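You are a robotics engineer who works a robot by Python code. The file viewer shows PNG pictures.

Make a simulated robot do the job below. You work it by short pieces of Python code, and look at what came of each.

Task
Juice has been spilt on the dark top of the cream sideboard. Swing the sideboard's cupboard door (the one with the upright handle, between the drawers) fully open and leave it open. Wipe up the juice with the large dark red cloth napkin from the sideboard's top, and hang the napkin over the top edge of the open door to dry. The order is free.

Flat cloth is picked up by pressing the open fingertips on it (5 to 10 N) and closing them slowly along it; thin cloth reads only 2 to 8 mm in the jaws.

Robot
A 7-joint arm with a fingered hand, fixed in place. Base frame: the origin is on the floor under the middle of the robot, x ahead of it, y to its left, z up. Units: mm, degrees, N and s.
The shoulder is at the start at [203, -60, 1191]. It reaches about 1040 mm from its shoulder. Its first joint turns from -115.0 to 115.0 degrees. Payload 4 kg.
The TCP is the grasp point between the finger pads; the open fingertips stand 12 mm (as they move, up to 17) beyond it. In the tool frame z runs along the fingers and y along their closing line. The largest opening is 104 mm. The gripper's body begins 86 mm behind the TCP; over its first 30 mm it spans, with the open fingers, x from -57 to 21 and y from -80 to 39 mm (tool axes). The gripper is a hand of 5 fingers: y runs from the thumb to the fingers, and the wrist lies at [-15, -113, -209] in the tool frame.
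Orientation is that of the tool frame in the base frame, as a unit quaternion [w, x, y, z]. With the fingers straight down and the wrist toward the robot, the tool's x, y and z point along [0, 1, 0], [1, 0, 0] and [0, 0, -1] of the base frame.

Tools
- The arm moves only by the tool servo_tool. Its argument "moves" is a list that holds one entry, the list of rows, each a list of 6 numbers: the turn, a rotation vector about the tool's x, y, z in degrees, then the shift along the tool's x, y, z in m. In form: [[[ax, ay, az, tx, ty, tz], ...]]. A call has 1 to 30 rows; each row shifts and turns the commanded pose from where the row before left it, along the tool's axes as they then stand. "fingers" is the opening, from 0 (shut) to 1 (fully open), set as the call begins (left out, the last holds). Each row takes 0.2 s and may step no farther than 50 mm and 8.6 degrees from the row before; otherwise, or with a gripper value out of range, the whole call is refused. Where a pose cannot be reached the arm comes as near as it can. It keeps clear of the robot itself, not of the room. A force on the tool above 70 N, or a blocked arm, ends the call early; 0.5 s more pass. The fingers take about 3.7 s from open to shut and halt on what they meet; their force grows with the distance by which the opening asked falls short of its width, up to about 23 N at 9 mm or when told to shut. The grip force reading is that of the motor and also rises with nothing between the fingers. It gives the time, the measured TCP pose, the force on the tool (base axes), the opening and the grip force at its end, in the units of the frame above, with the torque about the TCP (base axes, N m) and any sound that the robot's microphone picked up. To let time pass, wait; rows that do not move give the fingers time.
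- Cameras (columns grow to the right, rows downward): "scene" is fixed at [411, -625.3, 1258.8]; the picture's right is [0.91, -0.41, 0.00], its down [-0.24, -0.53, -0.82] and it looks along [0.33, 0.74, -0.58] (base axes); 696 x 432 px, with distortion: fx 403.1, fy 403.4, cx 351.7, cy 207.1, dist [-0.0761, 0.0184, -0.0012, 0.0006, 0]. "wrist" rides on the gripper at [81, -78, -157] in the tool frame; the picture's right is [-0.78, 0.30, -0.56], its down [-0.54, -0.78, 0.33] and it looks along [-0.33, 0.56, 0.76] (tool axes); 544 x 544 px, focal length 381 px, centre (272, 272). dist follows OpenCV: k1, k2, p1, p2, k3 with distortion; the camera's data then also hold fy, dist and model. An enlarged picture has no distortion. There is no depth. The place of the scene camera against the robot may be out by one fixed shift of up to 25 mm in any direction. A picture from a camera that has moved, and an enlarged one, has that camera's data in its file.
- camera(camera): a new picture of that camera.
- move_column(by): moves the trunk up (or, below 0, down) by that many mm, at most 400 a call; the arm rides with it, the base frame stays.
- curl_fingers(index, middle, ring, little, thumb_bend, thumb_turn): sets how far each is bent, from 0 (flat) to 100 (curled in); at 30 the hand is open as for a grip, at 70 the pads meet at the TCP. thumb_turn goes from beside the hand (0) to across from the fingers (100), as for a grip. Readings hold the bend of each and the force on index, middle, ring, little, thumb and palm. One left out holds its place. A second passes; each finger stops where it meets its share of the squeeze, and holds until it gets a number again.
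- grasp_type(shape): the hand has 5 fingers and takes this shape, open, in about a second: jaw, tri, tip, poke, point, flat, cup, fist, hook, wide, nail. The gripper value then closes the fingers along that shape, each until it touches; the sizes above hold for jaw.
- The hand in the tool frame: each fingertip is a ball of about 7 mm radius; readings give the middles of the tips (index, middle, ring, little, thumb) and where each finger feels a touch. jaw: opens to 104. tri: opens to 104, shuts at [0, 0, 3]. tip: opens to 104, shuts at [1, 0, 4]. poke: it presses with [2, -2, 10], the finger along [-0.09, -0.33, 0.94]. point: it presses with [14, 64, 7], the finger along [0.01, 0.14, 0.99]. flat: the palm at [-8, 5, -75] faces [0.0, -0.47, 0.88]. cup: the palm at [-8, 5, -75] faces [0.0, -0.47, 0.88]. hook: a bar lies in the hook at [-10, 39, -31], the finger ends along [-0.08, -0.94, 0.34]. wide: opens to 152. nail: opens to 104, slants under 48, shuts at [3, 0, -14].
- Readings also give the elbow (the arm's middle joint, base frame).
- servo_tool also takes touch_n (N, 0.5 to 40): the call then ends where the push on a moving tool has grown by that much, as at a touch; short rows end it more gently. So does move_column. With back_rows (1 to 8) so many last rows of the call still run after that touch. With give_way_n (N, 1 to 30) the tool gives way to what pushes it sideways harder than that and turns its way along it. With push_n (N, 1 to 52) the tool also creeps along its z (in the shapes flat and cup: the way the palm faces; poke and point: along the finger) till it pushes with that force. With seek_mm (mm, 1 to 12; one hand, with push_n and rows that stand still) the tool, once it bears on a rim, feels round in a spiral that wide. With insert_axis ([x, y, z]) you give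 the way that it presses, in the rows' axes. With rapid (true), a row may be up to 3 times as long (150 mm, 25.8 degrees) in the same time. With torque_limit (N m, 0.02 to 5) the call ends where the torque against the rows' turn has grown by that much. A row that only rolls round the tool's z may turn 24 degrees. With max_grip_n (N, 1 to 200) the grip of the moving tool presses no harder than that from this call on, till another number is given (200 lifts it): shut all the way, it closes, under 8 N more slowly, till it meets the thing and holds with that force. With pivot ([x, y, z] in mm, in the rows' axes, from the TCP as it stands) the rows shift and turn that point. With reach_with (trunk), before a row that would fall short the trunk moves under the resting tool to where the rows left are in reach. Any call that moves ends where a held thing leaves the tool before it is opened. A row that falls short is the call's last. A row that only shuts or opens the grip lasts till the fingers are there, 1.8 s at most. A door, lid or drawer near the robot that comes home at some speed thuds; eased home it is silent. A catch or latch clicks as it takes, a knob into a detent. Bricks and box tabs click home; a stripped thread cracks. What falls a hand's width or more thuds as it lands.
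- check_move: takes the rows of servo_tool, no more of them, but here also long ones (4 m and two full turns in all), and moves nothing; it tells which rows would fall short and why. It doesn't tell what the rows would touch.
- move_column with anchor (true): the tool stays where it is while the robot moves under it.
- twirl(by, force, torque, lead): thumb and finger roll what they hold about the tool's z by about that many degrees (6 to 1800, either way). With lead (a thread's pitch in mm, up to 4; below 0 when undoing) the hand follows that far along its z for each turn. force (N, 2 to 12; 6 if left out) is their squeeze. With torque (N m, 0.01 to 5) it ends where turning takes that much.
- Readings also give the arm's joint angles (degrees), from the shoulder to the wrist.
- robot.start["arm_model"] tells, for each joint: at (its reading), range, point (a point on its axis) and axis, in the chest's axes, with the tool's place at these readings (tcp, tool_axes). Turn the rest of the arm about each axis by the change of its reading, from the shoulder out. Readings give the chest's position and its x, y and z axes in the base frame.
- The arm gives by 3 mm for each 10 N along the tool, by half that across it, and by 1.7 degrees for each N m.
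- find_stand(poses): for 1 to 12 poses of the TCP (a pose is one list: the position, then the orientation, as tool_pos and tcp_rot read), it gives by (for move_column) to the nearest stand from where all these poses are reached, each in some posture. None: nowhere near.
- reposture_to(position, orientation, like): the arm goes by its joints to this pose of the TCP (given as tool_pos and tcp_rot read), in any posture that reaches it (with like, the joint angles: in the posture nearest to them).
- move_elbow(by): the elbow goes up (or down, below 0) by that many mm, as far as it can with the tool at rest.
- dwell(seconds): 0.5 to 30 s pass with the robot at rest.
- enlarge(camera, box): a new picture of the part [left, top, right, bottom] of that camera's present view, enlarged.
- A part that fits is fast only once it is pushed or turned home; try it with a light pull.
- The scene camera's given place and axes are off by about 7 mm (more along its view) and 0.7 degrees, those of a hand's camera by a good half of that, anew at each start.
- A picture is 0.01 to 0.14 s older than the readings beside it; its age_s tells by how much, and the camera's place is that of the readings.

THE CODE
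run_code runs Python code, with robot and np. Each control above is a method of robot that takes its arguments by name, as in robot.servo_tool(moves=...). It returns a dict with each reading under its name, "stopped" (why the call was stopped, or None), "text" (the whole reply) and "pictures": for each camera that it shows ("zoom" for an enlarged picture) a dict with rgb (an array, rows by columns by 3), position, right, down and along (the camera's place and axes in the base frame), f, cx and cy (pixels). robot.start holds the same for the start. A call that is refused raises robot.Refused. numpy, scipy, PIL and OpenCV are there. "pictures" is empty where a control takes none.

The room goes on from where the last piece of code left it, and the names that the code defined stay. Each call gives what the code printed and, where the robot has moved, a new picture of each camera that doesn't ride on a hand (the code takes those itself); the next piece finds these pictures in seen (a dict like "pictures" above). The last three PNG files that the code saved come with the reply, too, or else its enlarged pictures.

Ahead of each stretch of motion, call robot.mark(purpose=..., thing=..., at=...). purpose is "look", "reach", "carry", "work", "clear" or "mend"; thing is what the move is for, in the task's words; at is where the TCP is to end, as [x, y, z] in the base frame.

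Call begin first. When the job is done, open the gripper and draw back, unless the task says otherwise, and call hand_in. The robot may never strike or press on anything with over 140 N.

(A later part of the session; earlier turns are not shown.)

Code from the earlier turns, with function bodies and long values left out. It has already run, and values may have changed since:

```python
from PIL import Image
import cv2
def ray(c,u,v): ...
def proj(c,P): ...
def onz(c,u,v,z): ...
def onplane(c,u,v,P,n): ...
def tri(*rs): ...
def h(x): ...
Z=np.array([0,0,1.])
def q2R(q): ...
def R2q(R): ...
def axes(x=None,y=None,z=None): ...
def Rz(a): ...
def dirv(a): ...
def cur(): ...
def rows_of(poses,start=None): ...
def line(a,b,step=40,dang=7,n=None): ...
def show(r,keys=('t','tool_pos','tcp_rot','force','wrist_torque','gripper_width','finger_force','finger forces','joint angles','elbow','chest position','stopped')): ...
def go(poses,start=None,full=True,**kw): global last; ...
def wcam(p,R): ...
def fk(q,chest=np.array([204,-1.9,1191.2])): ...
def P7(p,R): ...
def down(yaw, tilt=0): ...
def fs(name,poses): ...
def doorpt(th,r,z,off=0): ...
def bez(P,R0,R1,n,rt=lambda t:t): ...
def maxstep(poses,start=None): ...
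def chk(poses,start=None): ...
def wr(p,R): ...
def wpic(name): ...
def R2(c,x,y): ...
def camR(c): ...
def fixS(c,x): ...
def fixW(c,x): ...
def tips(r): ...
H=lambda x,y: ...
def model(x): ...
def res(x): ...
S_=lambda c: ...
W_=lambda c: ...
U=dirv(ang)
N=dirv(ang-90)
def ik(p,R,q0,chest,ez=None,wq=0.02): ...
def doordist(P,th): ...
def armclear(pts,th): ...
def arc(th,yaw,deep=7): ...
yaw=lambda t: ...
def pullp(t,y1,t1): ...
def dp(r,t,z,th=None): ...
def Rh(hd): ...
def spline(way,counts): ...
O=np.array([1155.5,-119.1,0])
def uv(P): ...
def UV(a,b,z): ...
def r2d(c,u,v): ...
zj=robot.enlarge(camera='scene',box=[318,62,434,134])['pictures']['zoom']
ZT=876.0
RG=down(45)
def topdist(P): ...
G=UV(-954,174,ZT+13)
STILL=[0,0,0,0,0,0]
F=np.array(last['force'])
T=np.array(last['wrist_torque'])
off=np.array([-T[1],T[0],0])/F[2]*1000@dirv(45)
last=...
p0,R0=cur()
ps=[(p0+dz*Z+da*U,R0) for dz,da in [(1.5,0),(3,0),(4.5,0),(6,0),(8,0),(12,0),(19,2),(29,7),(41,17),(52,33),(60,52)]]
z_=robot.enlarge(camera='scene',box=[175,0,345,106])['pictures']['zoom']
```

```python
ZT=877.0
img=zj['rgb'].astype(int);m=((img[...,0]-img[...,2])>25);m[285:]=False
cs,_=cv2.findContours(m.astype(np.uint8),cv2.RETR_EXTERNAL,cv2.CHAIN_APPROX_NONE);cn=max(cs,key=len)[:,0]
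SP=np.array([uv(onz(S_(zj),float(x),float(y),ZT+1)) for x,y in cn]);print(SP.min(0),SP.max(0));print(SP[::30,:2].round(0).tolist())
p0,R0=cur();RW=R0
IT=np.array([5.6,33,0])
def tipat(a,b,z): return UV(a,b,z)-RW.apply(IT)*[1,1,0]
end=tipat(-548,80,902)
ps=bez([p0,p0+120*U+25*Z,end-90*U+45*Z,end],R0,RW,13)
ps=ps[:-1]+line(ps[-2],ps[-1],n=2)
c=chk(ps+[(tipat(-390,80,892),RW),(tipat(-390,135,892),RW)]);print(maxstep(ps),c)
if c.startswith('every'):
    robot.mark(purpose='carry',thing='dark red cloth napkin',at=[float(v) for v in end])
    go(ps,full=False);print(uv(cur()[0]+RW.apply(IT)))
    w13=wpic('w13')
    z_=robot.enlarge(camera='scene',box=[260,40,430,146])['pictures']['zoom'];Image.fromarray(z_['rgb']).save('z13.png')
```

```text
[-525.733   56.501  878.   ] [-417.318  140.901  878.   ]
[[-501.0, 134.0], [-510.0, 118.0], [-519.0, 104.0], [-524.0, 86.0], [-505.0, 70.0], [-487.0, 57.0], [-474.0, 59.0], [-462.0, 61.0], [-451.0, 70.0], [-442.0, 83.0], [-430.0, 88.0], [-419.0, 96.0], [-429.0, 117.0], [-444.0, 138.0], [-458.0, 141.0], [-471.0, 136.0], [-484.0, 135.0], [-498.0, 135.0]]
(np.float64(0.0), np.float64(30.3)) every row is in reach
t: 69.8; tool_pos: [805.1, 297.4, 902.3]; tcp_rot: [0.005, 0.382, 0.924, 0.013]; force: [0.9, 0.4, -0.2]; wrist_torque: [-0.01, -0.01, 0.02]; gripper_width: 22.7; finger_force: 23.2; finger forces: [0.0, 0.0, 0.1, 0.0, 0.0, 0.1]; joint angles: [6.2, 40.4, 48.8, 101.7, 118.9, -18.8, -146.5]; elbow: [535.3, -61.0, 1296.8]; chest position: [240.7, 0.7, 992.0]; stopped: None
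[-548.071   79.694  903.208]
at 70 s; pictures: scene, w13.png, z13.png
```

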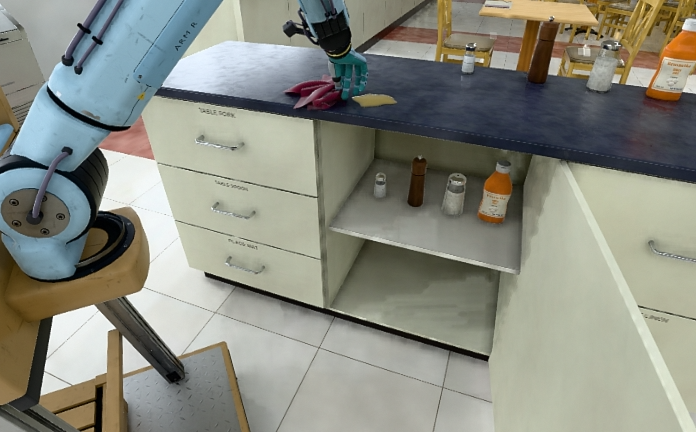

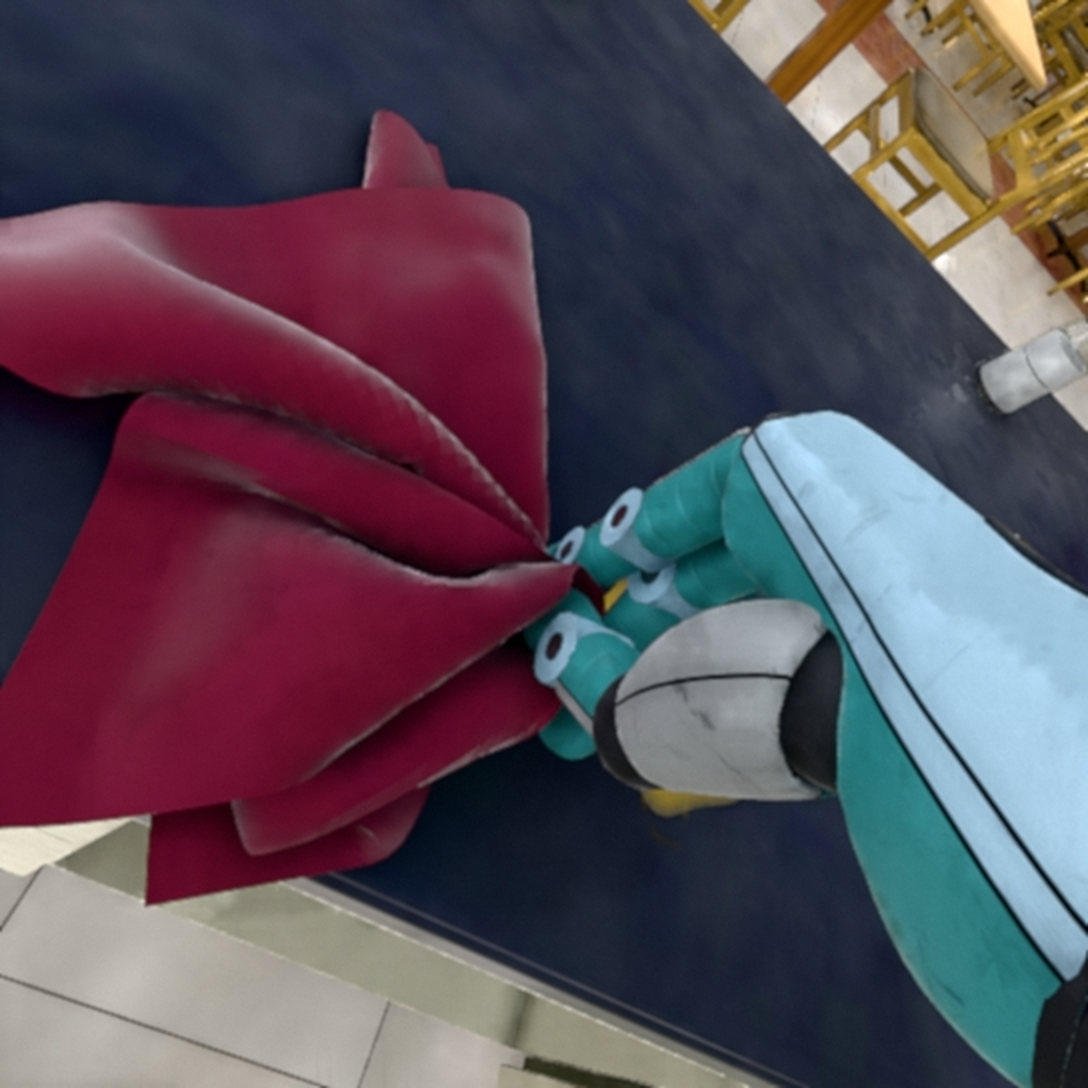

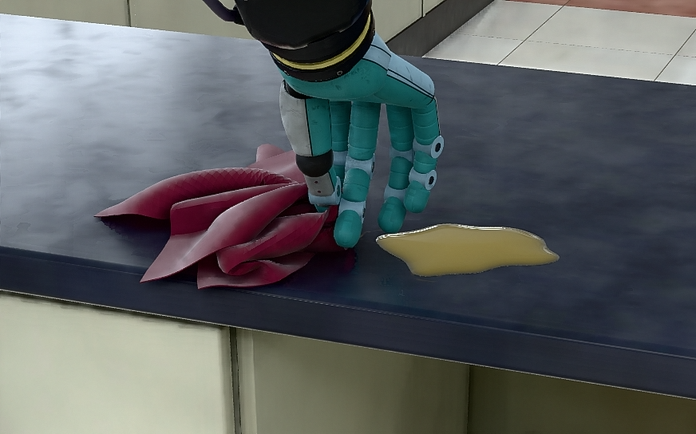

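```python
print(uv(onz(W_(w13),*H(662,838),ZT)),uv(onz(W_(w13),*H(668,816),ZT)))
p0,R0=cur()
robot.mark(purpose='work',thing='spilt juice, with the napkin',at=[float(v) for v in tipat(-385,98,925)])
ps=[(tipat(a,b,z),RW) for a,b,z in [(-538,83,902),(-523,87,902),(-506,90,902),(-489,93,902),(-472,95,902),(-455,96,902),(-438,96,903),(-421,96,905),(-405,96,909),(-392,96,916),(-385,96,925)]]
go(ps,full=False);print(uv(cur()[0]+RW.apply(IT)))
w14=wpic('w14')
z_=robot.enlarge(camera='scene',box=[300,45,450,139])['pictures']['zoom'];Image.fromarray(z_['rgb']).save('z14.png')
```

```text
[-476.812   37.078  877.   ] [-476.171   44.167  877.   ]
t: 72.4; tool_pos: [931.1, 192.9, 922.9]; tcp_rot: [0.003, 0.382, 0.924, 0.013]; force: [0.0, -0.2, 0.3]; wrist_torque: [-0.05, -0.01, 0.05]; gripper_width: 22.6; finger_force: 23.3; finger forces: [0.1, 0.2, 0.0, 0.0, 0.1, 0.0]; joint angles: [23.0, 59.9, 70.9, 83.4, 117.0, -38.9, -170.3]; elbow: [596.7, -172.2, 1196.5]; chest position: [240.8, 0.4, 992.4]; stopped: None
[-385.083   94.897  923.808]
at 72 s; pictures: scene, w14.png, z14.png
```

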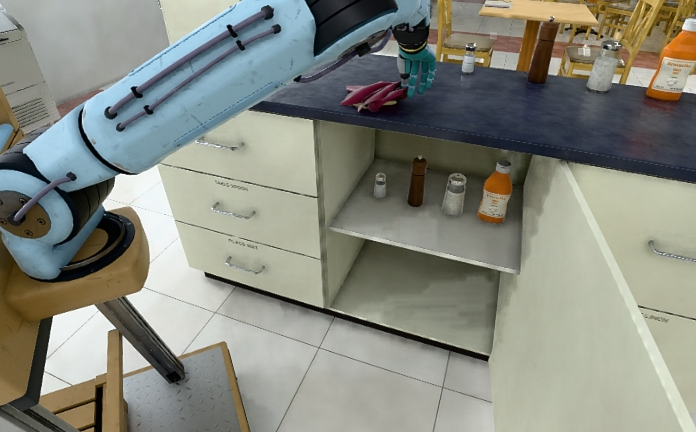

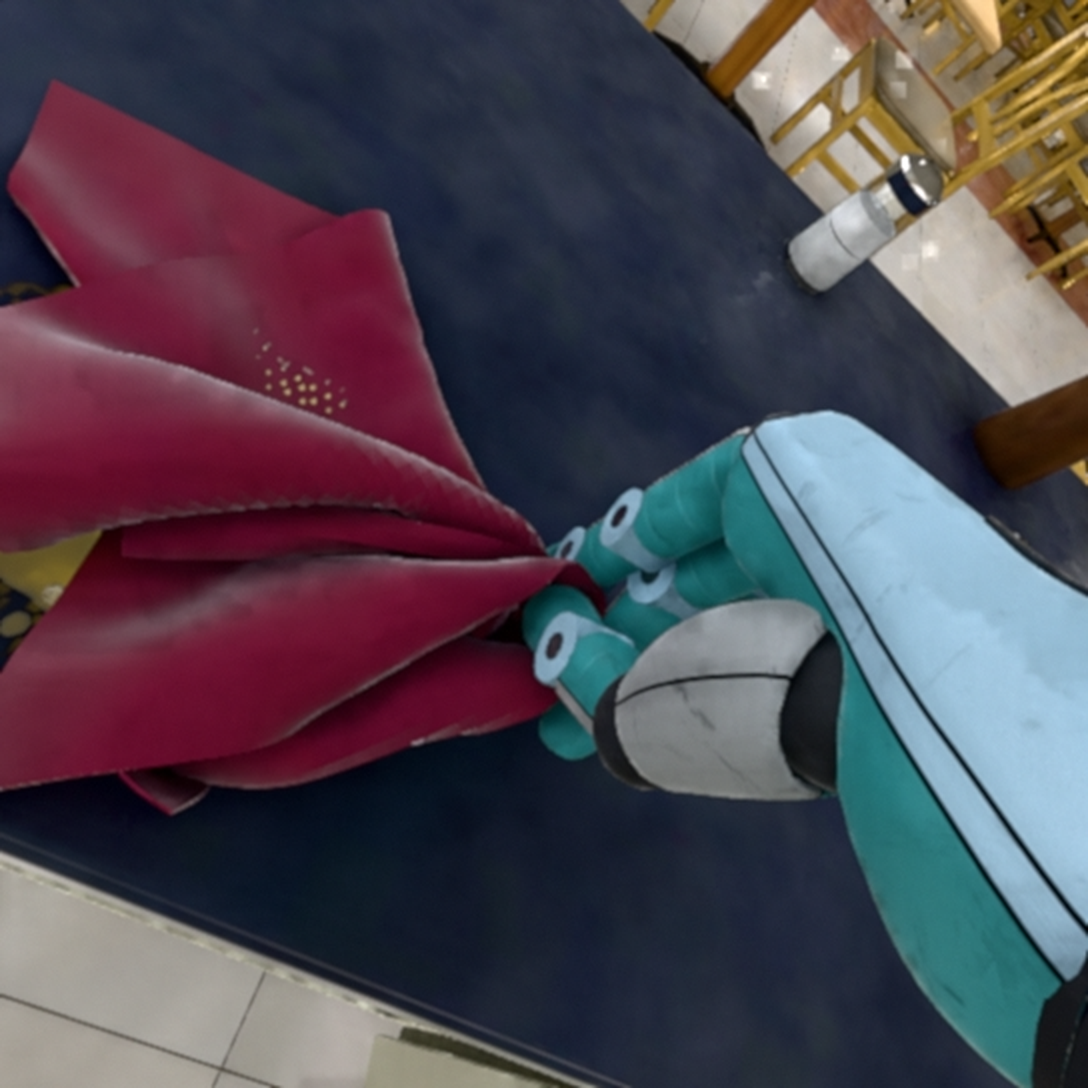

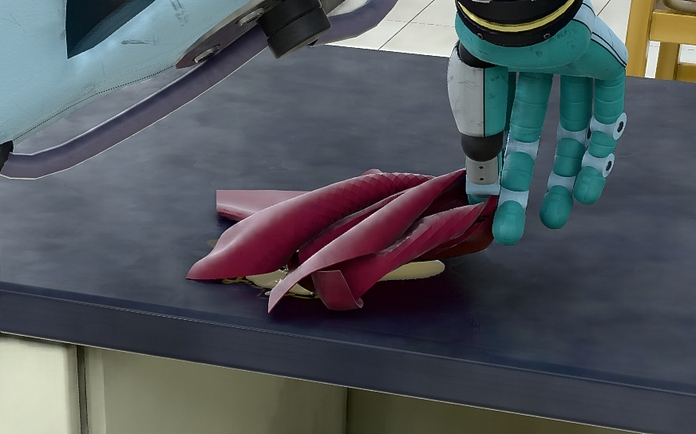

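```python
robot.mark(purpose='work',thing='spilt juice, with the napkin',at=[float(v) for v in tipat(-478,98,897)])
ps=[(tipat(a,b,z),RW) for a,b,z in [(-386,96,940),(-394,97,958),(-410,98,970),(-430,99,970),(-449,100,960),(-463,100,944),(-472,100,927),(-477,100,914),(-478,100,908)]]
print(chk(ps))
go(ps,full=False);print(uv(cur()[0]+RW.apply(IT)))
last=robot.servo_tool(moves=[[STILL]*6],push_n=5);show(last);print(uv(cur()[0]+RW.apply(IT)))
w15=wpic('w15')
def zs_(name,box=[300,45,450,139]):
    z=robot.enlarge(camera='scene',box=box)['pictures']['zoom'];Image.fromarray(z['rgb']).resize((1392,868),Image.LANCZOS).save(name+'.png');return z
z15=zs_('z15')
```

```text
every row is in reach
t: 74.7; tool_pos: [867.7, 262.8, 910.0]; tcp_rot: [0.004, 0.378, 0.926, 0.013]; force: [-1.3, 0.4, -0.1]; wrist_torque: [-0.03, 0.0, -0.01]; gripper_width: 22.6; finger_force: 23.1; finger forces: [0.0, 0.0, 0.0, 0.0, 0.0, 0.0]; joint angles: [17.4, 54.2, 66.1, 92.6, 110.9, -32.7, -154.2]; elbow: [588.3, -130.1, 1229.8]; chest position: [240.7, 0.5, 992.4]; stopped: None
[-479.34    99.493  910.908]
t: 76.2; tool_pos: [867.6, 262.2, 897.3]; tcp_rot: [0.004, 0.378, 0.926, 0.014]; force: [-0.5, 0.1, 0.8]; wrist_torque: [-0.01, 0.0, -0.02]; gripper_width: 22.6; finger_force: 23.0; finger forces: [0.1, 0.1, 0.0, 0.0, 0.0, 0.0]; joint angles: [17.0, 54.8, 65.0, 92.9, 109.5, -31.6, -153.1]; elbow: [592.9, -130.2, 1221.3]; chest position: [240.7, 0.5, 992.5]; stopped: None
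[-478.986   98.998  898.208]
at 76 s; pictures: scene, w15.png, z15.png
```

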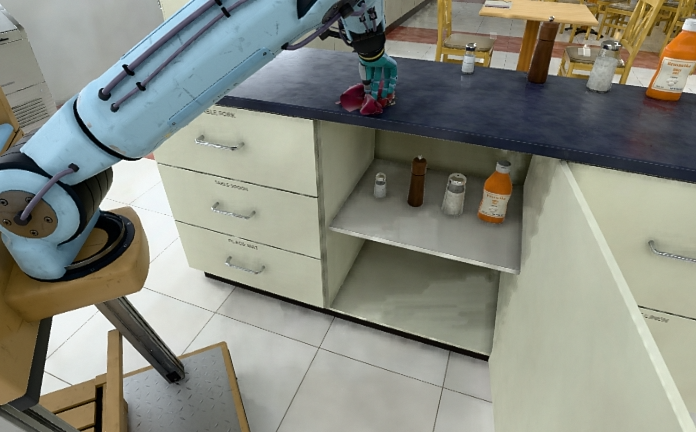

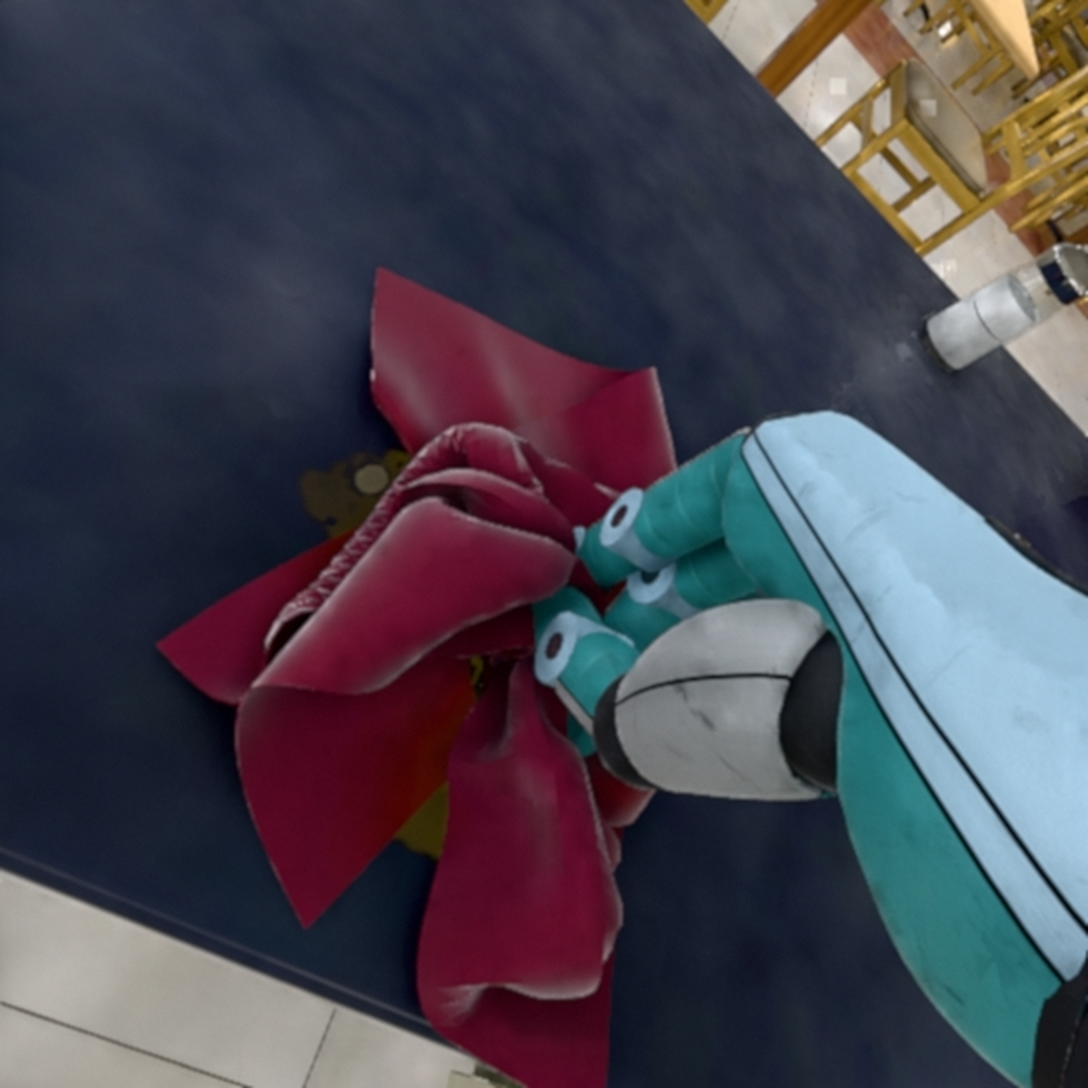

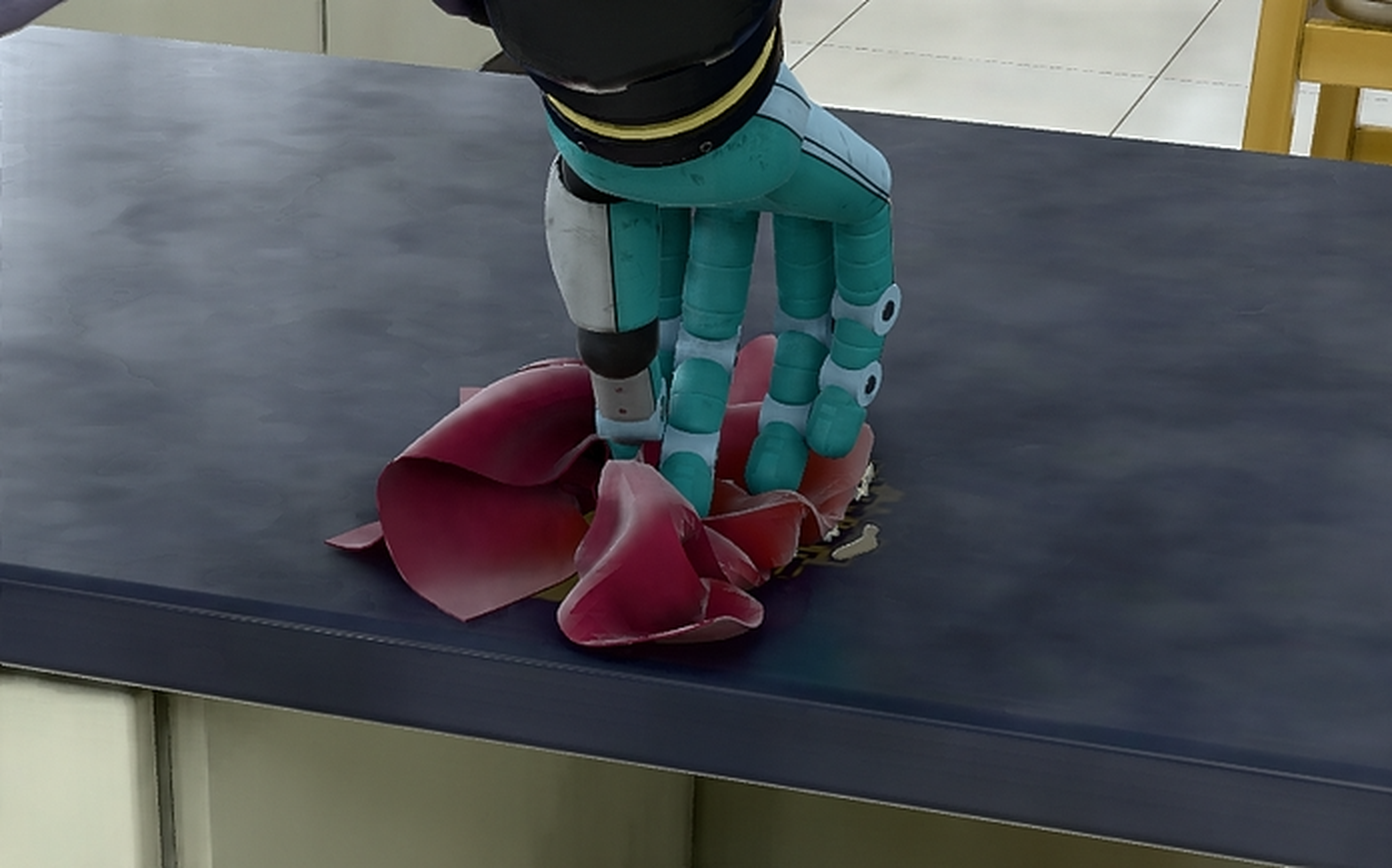

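```python
for p in [(302,485),(370,478),(400,838),(436,858)]: print(uv(onz(W_(w15),*H(*p),ZT)))
for p in [(900,495),(870,545),(790,570)]: print(uv(onz(S_(z15),*H(*p),ZT)))
def resample(P,step):
    P=np.array(P,float);L=np.r_[0,np.cumsum(np.linalg.norm(np.diff(P,axis=0),axis=1))];n=int(np.ceil(L[-1]/step))
    return np.array([[np.interp(t,L,P[:,j]) for j in range(P.shape[1])] for t in np.linspace(0,L[-1],n+1)[1:]])
def wipe(pts,lead=0,N_=5):
    global last
    p0,R0=cur()
    ps=[(tipat(a,b,p0[2]),R0) for a,b in pts]
    last=robot.servo_tool(moves=[[STILL]*lead+rows_of(ps)],push_n=N_);show(last);print(uv(cur()[0]+RW.apply(IT)))
t=np.linspace(0,1,400);ph=np.pi+ t*2*np.pi*1.75;k=np.minimum(1,t/0.45)
c0=np.array([-479,99.]);c1=np.array([-482,104.])
P=c0+np.outer(k,c1-c0)+np.c_[58*k*np.cos(ph),42*k*np.sin(ph)]
pts=resample(P,18);print(len(pts),pts[-1])
robot.mark(purpose='work',thing='spilt juice, with the napkin',at=[float(v) for v in tipat(*pts[-1],895)])
wipe(pts,lead=min(3,30-len(pts)))
w16=wpic('w16');z16=zs_('z16')
```

```text
[-550.415   89.601  877.   ]
[-536.586  103.246  877.   ]
[-488.722   23.379  877.   ]
[-478.33    22.965  877.   ]
[-421.007  137.643  877.   ]
[-418.774   96.764  877.   ]
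[-434.561   70.784  877.   ]
25 [-482.  146.]
t: 82.6; tool_pos: [899.7, 296.4, 893.5]; tcp_rot: [0.003, 0.379, 0.925, 0.015]; force: [1.5, -1.4, 4.1]; wrist_torque: [0.11, -0.12, -0.05]; gripper_width: 22.5; finger_force: 23.1; finger forces: [0.2, 0.0, 0.0, 0.1, 0.0, 0.0]; joint angles: [12.0, 60.7, 67.0, 83.6, 107.5, -36.7, -155.4]; elbow: [616.4, -101.6, 1187.8]; chest position: [240.7, 0.5, 992.5]; stopped: None
[-480.471  145.88   894.408]
at 83 s; pictures: scene, w16.png, z16.png
```

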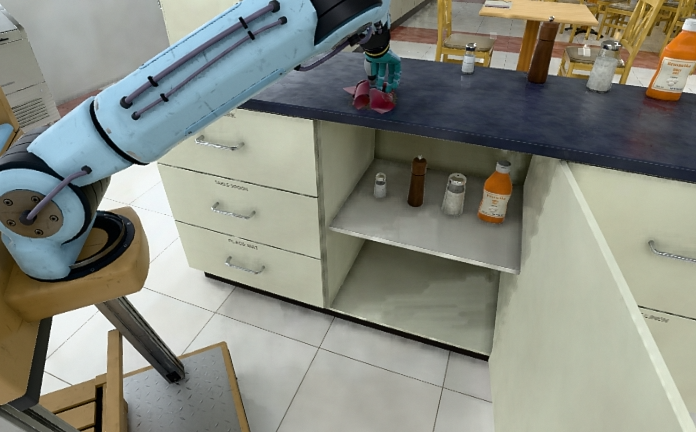

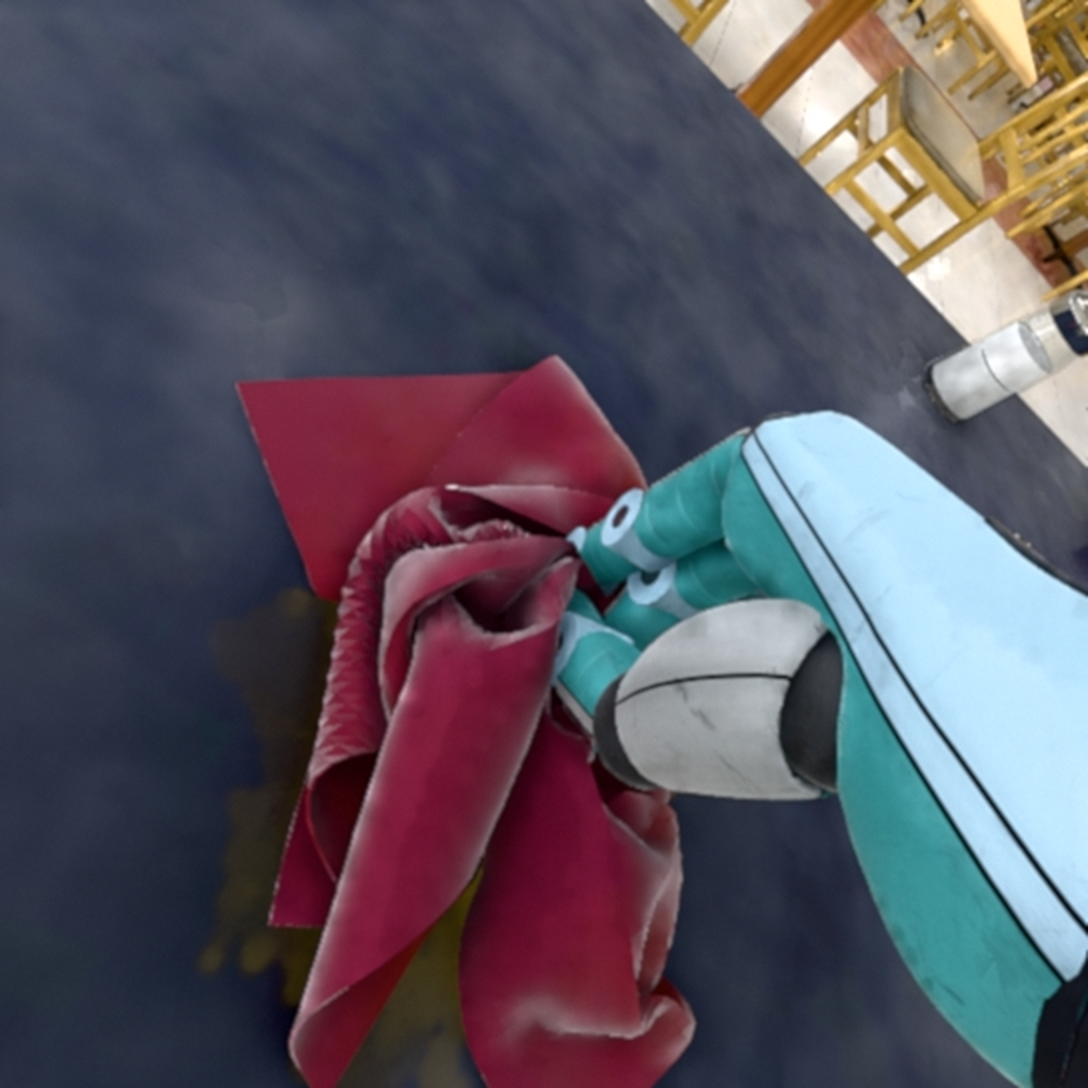

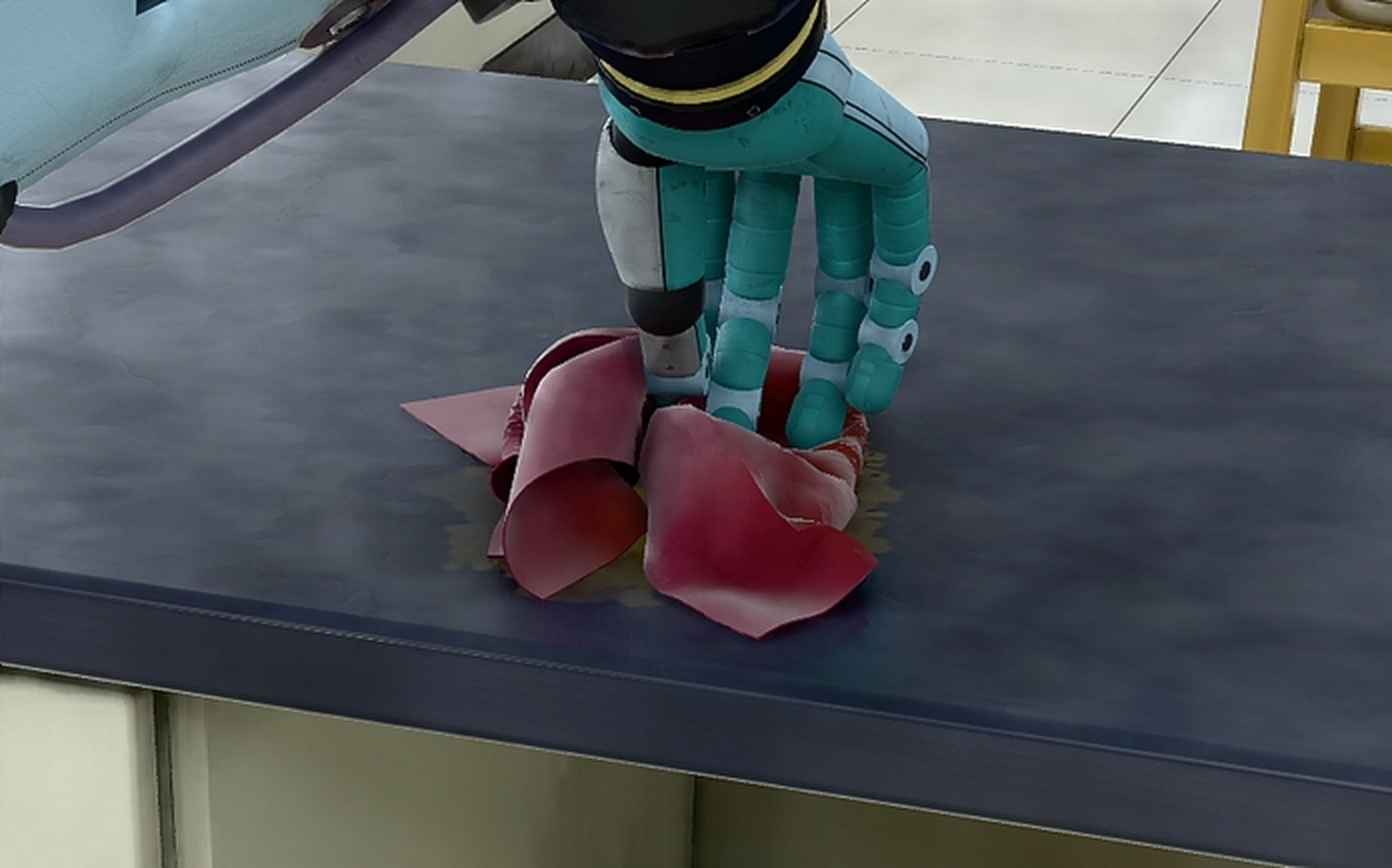

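```python
def topview(c,a0=-640,a1=-320,b0=-20,b1=240,sc=3):
    A,B=np.meshgrid(np.arange(a0,a1,1/sc),np.arange(b1,b0,-1/sc))
    P=O+A[...,None]*U-B[...,None]*N+ZT*Z-np.array(c['position'])
    z=P@np.array(c['along']);x=P@np.array(c['right'])/z*c['f']+c['cx'];y=P@np.array(c['down'])/z*c['f']+c['cy']
    im=cv2.remap(np.ascontiguousarray(c['rgb']),x.astype(np.float32),y.astype(np.float32),cv2.INTER_LINEAR)
    im=np.clip(im.astype(float)*1.7,0,255).astype(np.uint8)
    for a in range(-600,a1,50):
        for b in range(0,b1,50):
            q=(int((a-a0)*sc),int((b1-b)*sc));cv2.drawMarker(im,q,(255,255,255),cv2.MARKER_CROSS,6,1)
            if b==0: cv2.putText(im,str(a),(q[0]-20,q[1]+25),0,0.5,(255,255,255))
            if a==-600: cv2.putText(im,str(b),(q[0]-50,q[1]+5),0,0.5,(255,255,255))
    return im
Image.fromarray(np.hstack([topview(W_(w16)),topview(S_(z16))])).save('top.png')
```

```text
at 83 s; pictures: top.png
```

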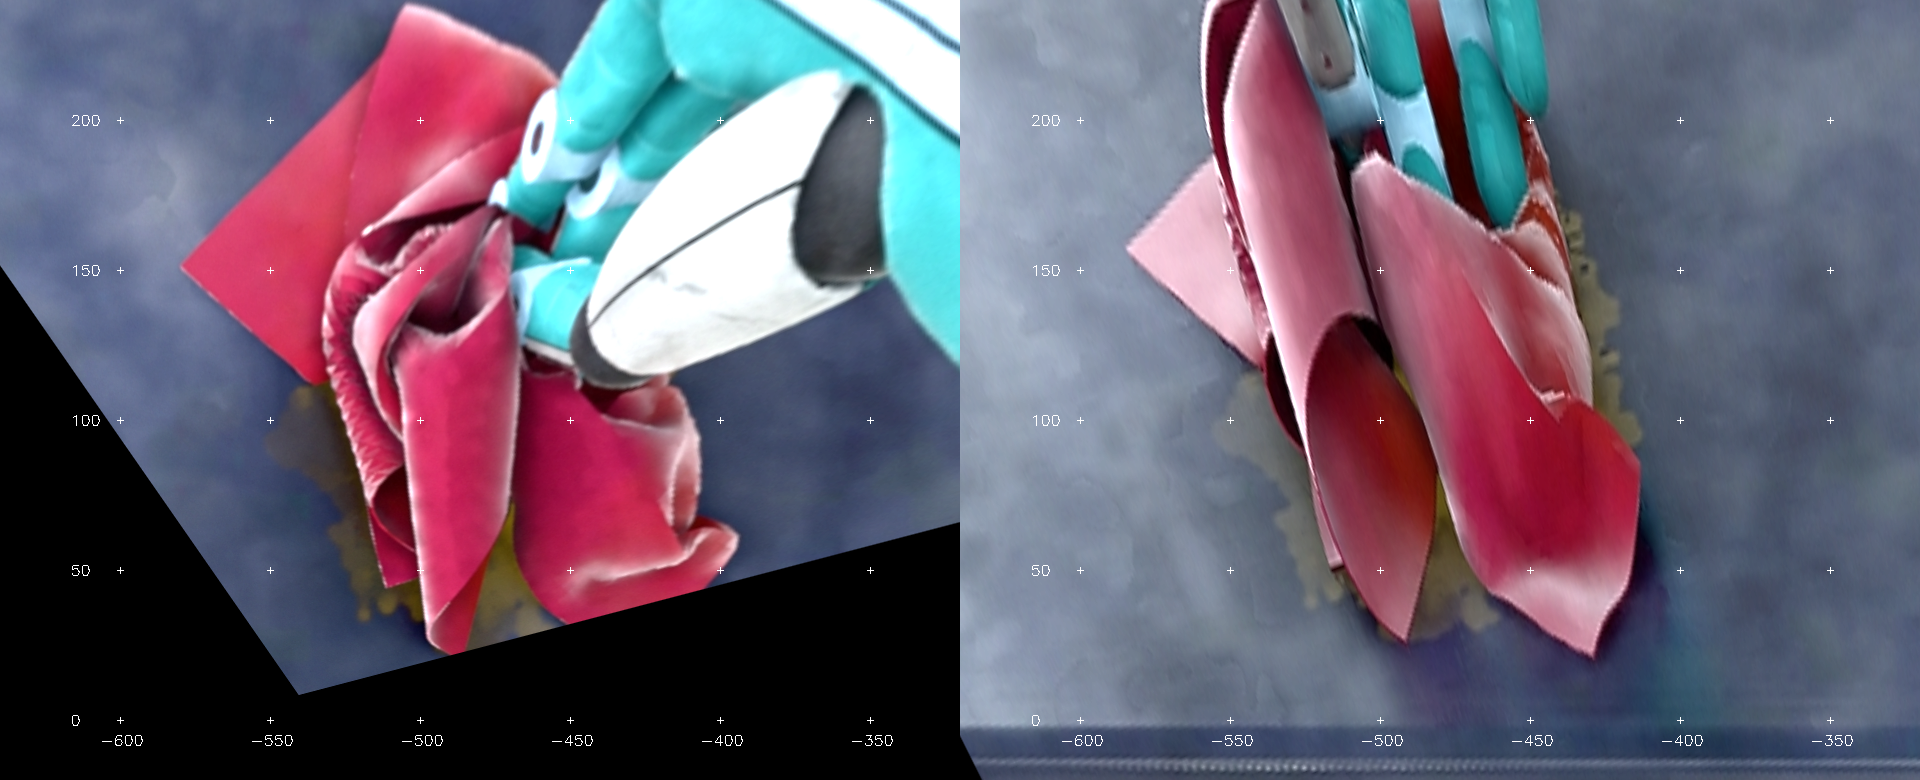

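```python
pts=resample([(-480,146),(-535,142),(-556,130),(-562,115),(-552,104),(-530,102),(-385,102)],16);print(len(pts))
robot.mark(purpose='work',thing='spilt juice, with the napkin',at=[float(v) for v in tipat(*pts[-1],893)])
wipe(pts,N_=8)
w17=wpic('w17');z17=zs_('z17')
Image.fromarray(np.hstack([topview(W_(w17)),topview(S_(z17))])).save('top.png')
```

```text
18
t: 86.7; tool_pos: [934.0, 202.1, 893.2]; tcp_rot: [0.003, 0.375, 0.927, 0.02]; force: [-2.7, 2.4, 9.6]; wrist_torque: [0.28, -0.17, 0.09]; gripper_width: 22.6; finger_force: 22.6; finger forces: [0.2, 0.0, 0.1, 0.0, 0.1, 0.0]; joint angles: [22.6, 64.6, 72.4, 83.4, 110.8, -38.3, -168.2]; elbow: [610.6, -176.0, 1161.4]; chest position: [241.1, -1.2, 991.7]; stopped: None
[-389.537  103.453  894.108]
at 87 s; pictures: scene, w17.png, z17.png, top.png
```

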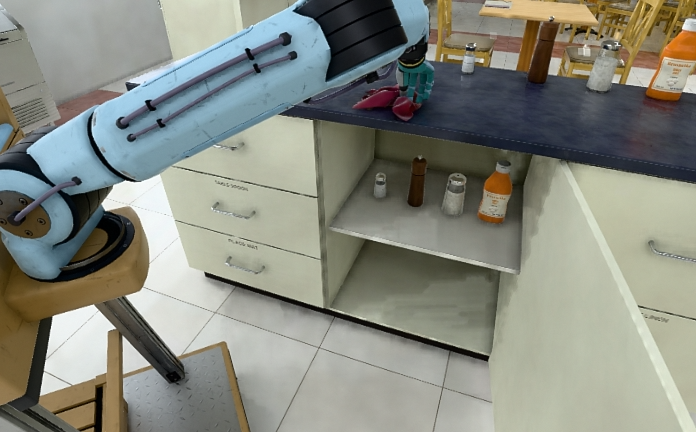

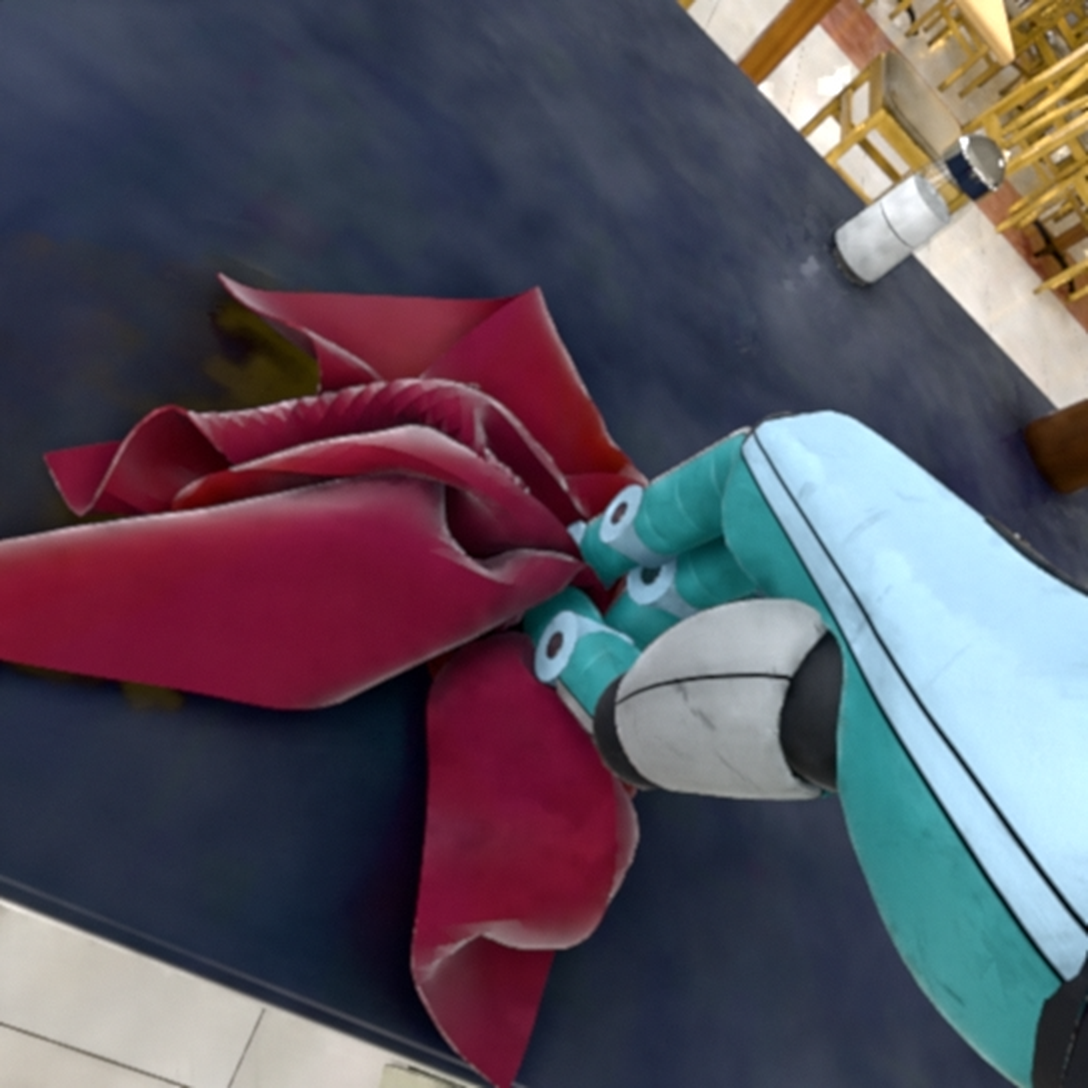

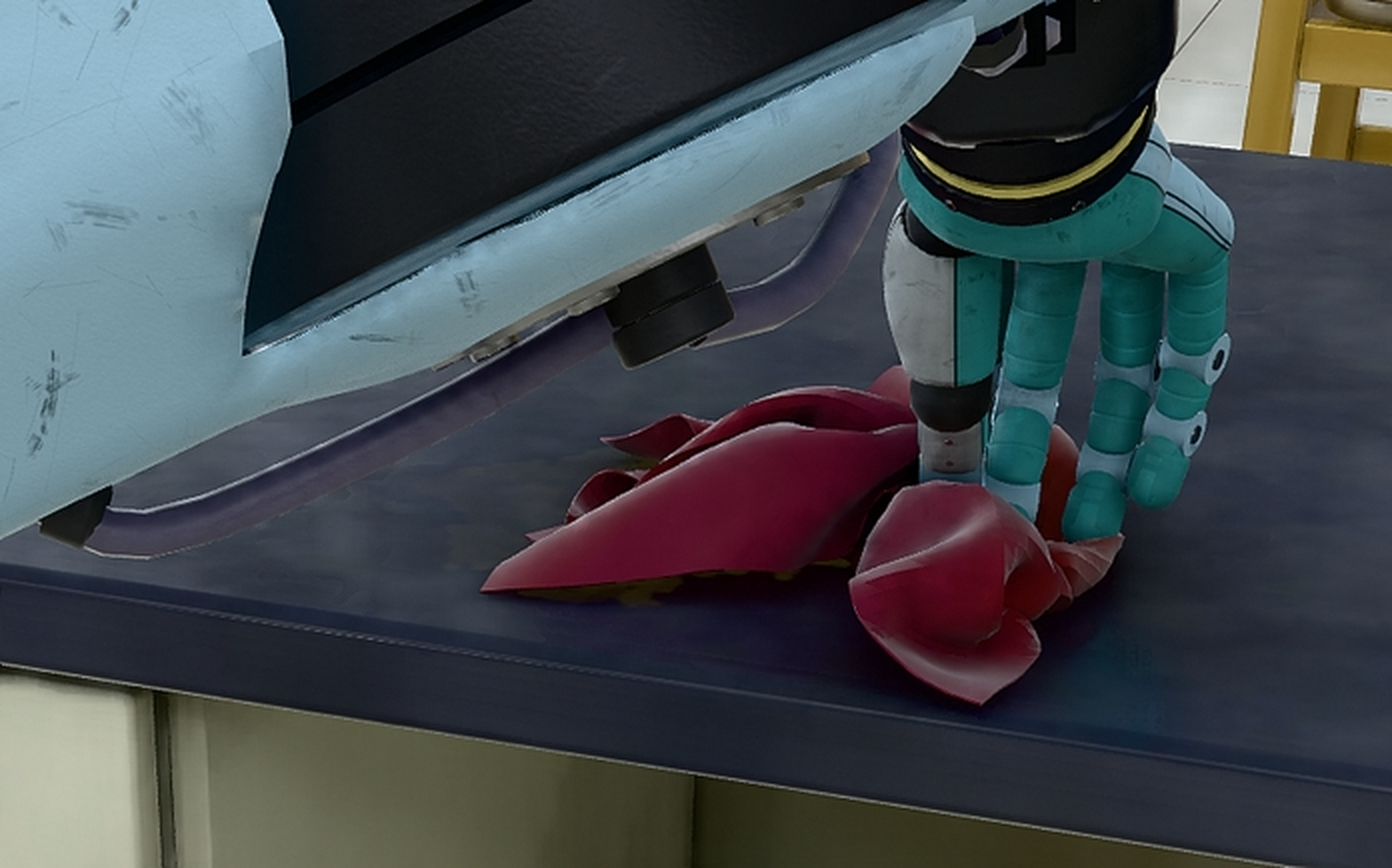

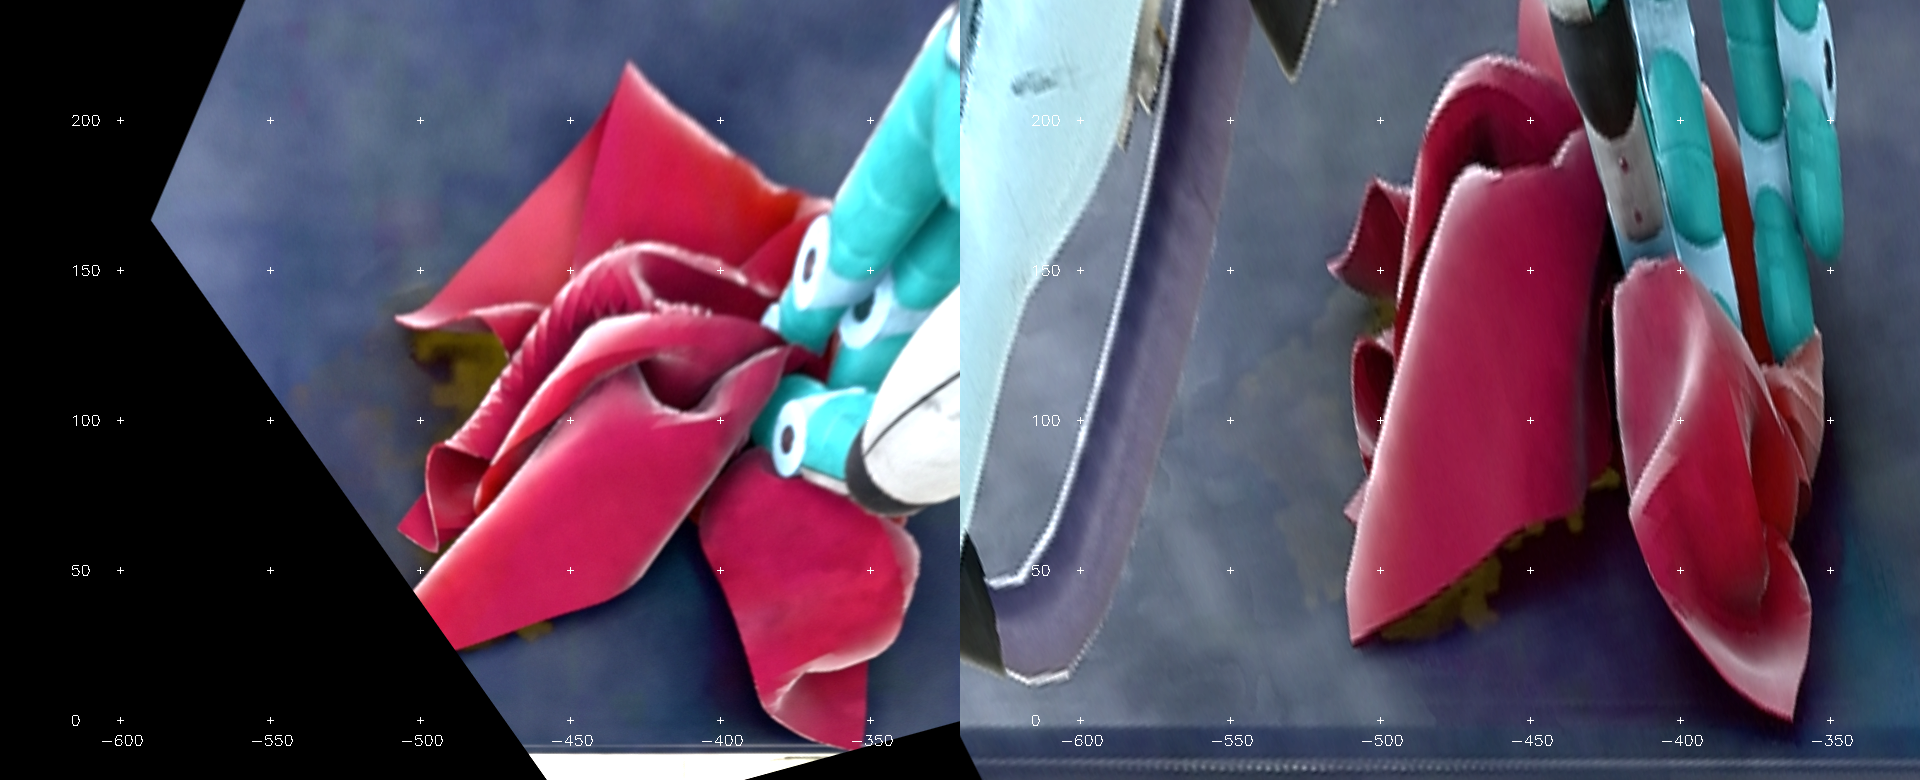

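```python
def chaikin(P,n=3,r=12):
    P=[np.array(p,float) for p in P];Q=[P[0]]
    for i in range(1,len(P)-1):
        a,b,c=P[i-1],P[i],P[i+1]
        s_=b+(a-b)*min(0.5,r/np.linalg.norm(a-b));e_=b+(c-b)*min(0.5,r/np.linalg.norm(c-b))
        Q+=[(1-t)**2*s_+2*t*(1-t)*b+t*t*e_ for t in np.linspace(0,1,6)]
    return np.array(Q+[P[-1]])
way=[(-389,103),(-400,76),(-545,72),(-535,34),(-445,32),(-430,52),(-535,54),(-548,88),(-415,88),(-415,116),(-540,116),(-520,138),(-425,138),(-430,162),(-510,158),(-560,130)]
pts=resample(chaikin(way),19.5);print(len(pts))
robot.mark(purpose='work',thing='spilt juice, with the napkin',at=[float(v) for v in tipat(*pts[-1],893)])
for ch_ in np.array_split(pts,int(np.ceil(len(pts)/30))):
    wipe(ch_,N_=9)
    if last['stopped']: break
w18=wpic('w18');z18=zs_('z18')
Image.fromarray(np.hstack([topview(W_(w18)),topview(S_(z18))])).save('top.png')
```

```text
51
t: 92.5; tool_pos: [855.9, 260.1, 893.6]; tcp_rot: [0.004, 0.375, 0.927, 0.019]; force: [-2.0, 1.6, 7.5]; wrist_torque: [0.32, -0.16, 0.1]; gripper_width: 22.4; finger_force: 22.5; finger forces: [0.3, 0.0, 0.0, 0.0, 0.0, 0.0]; joint angles: [19.6, 57.0, 69.2, 96.0, 102.6, -33.1, -148.3]; elbow: [592.1, -145.4, 1211.0]; chest position: [241.1, -1.0, 991.7]; stopped: None
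[-485.775   89.24   894.508]
t: 98.2; tool_pos: [835.8, 338.8, 892.5]; tcp_rot: [0.007, 0.38, 0.925, 0.019]; force: [2.9, -1.5, 7.8]; wrist_torque: [0.23, -0.27, -0.11]; gripper_width: 22.4; finger_force: 23.3; finger forces: [0.3, 0.0, 0.0, 0.1, 0.0, 0.0]; joint angles: [9.7, 57.3, 67.4, 92.6, 97.4, -35.9, -138.3]; elbow: [605.4, -86.4, 1206.2]; chest position: [241.2, -1.1, 991.6]; stopped: None
[-555.637  130.677  893.408]
at 99 s; pictures: scene, w18.png, z18.png, top.png
```

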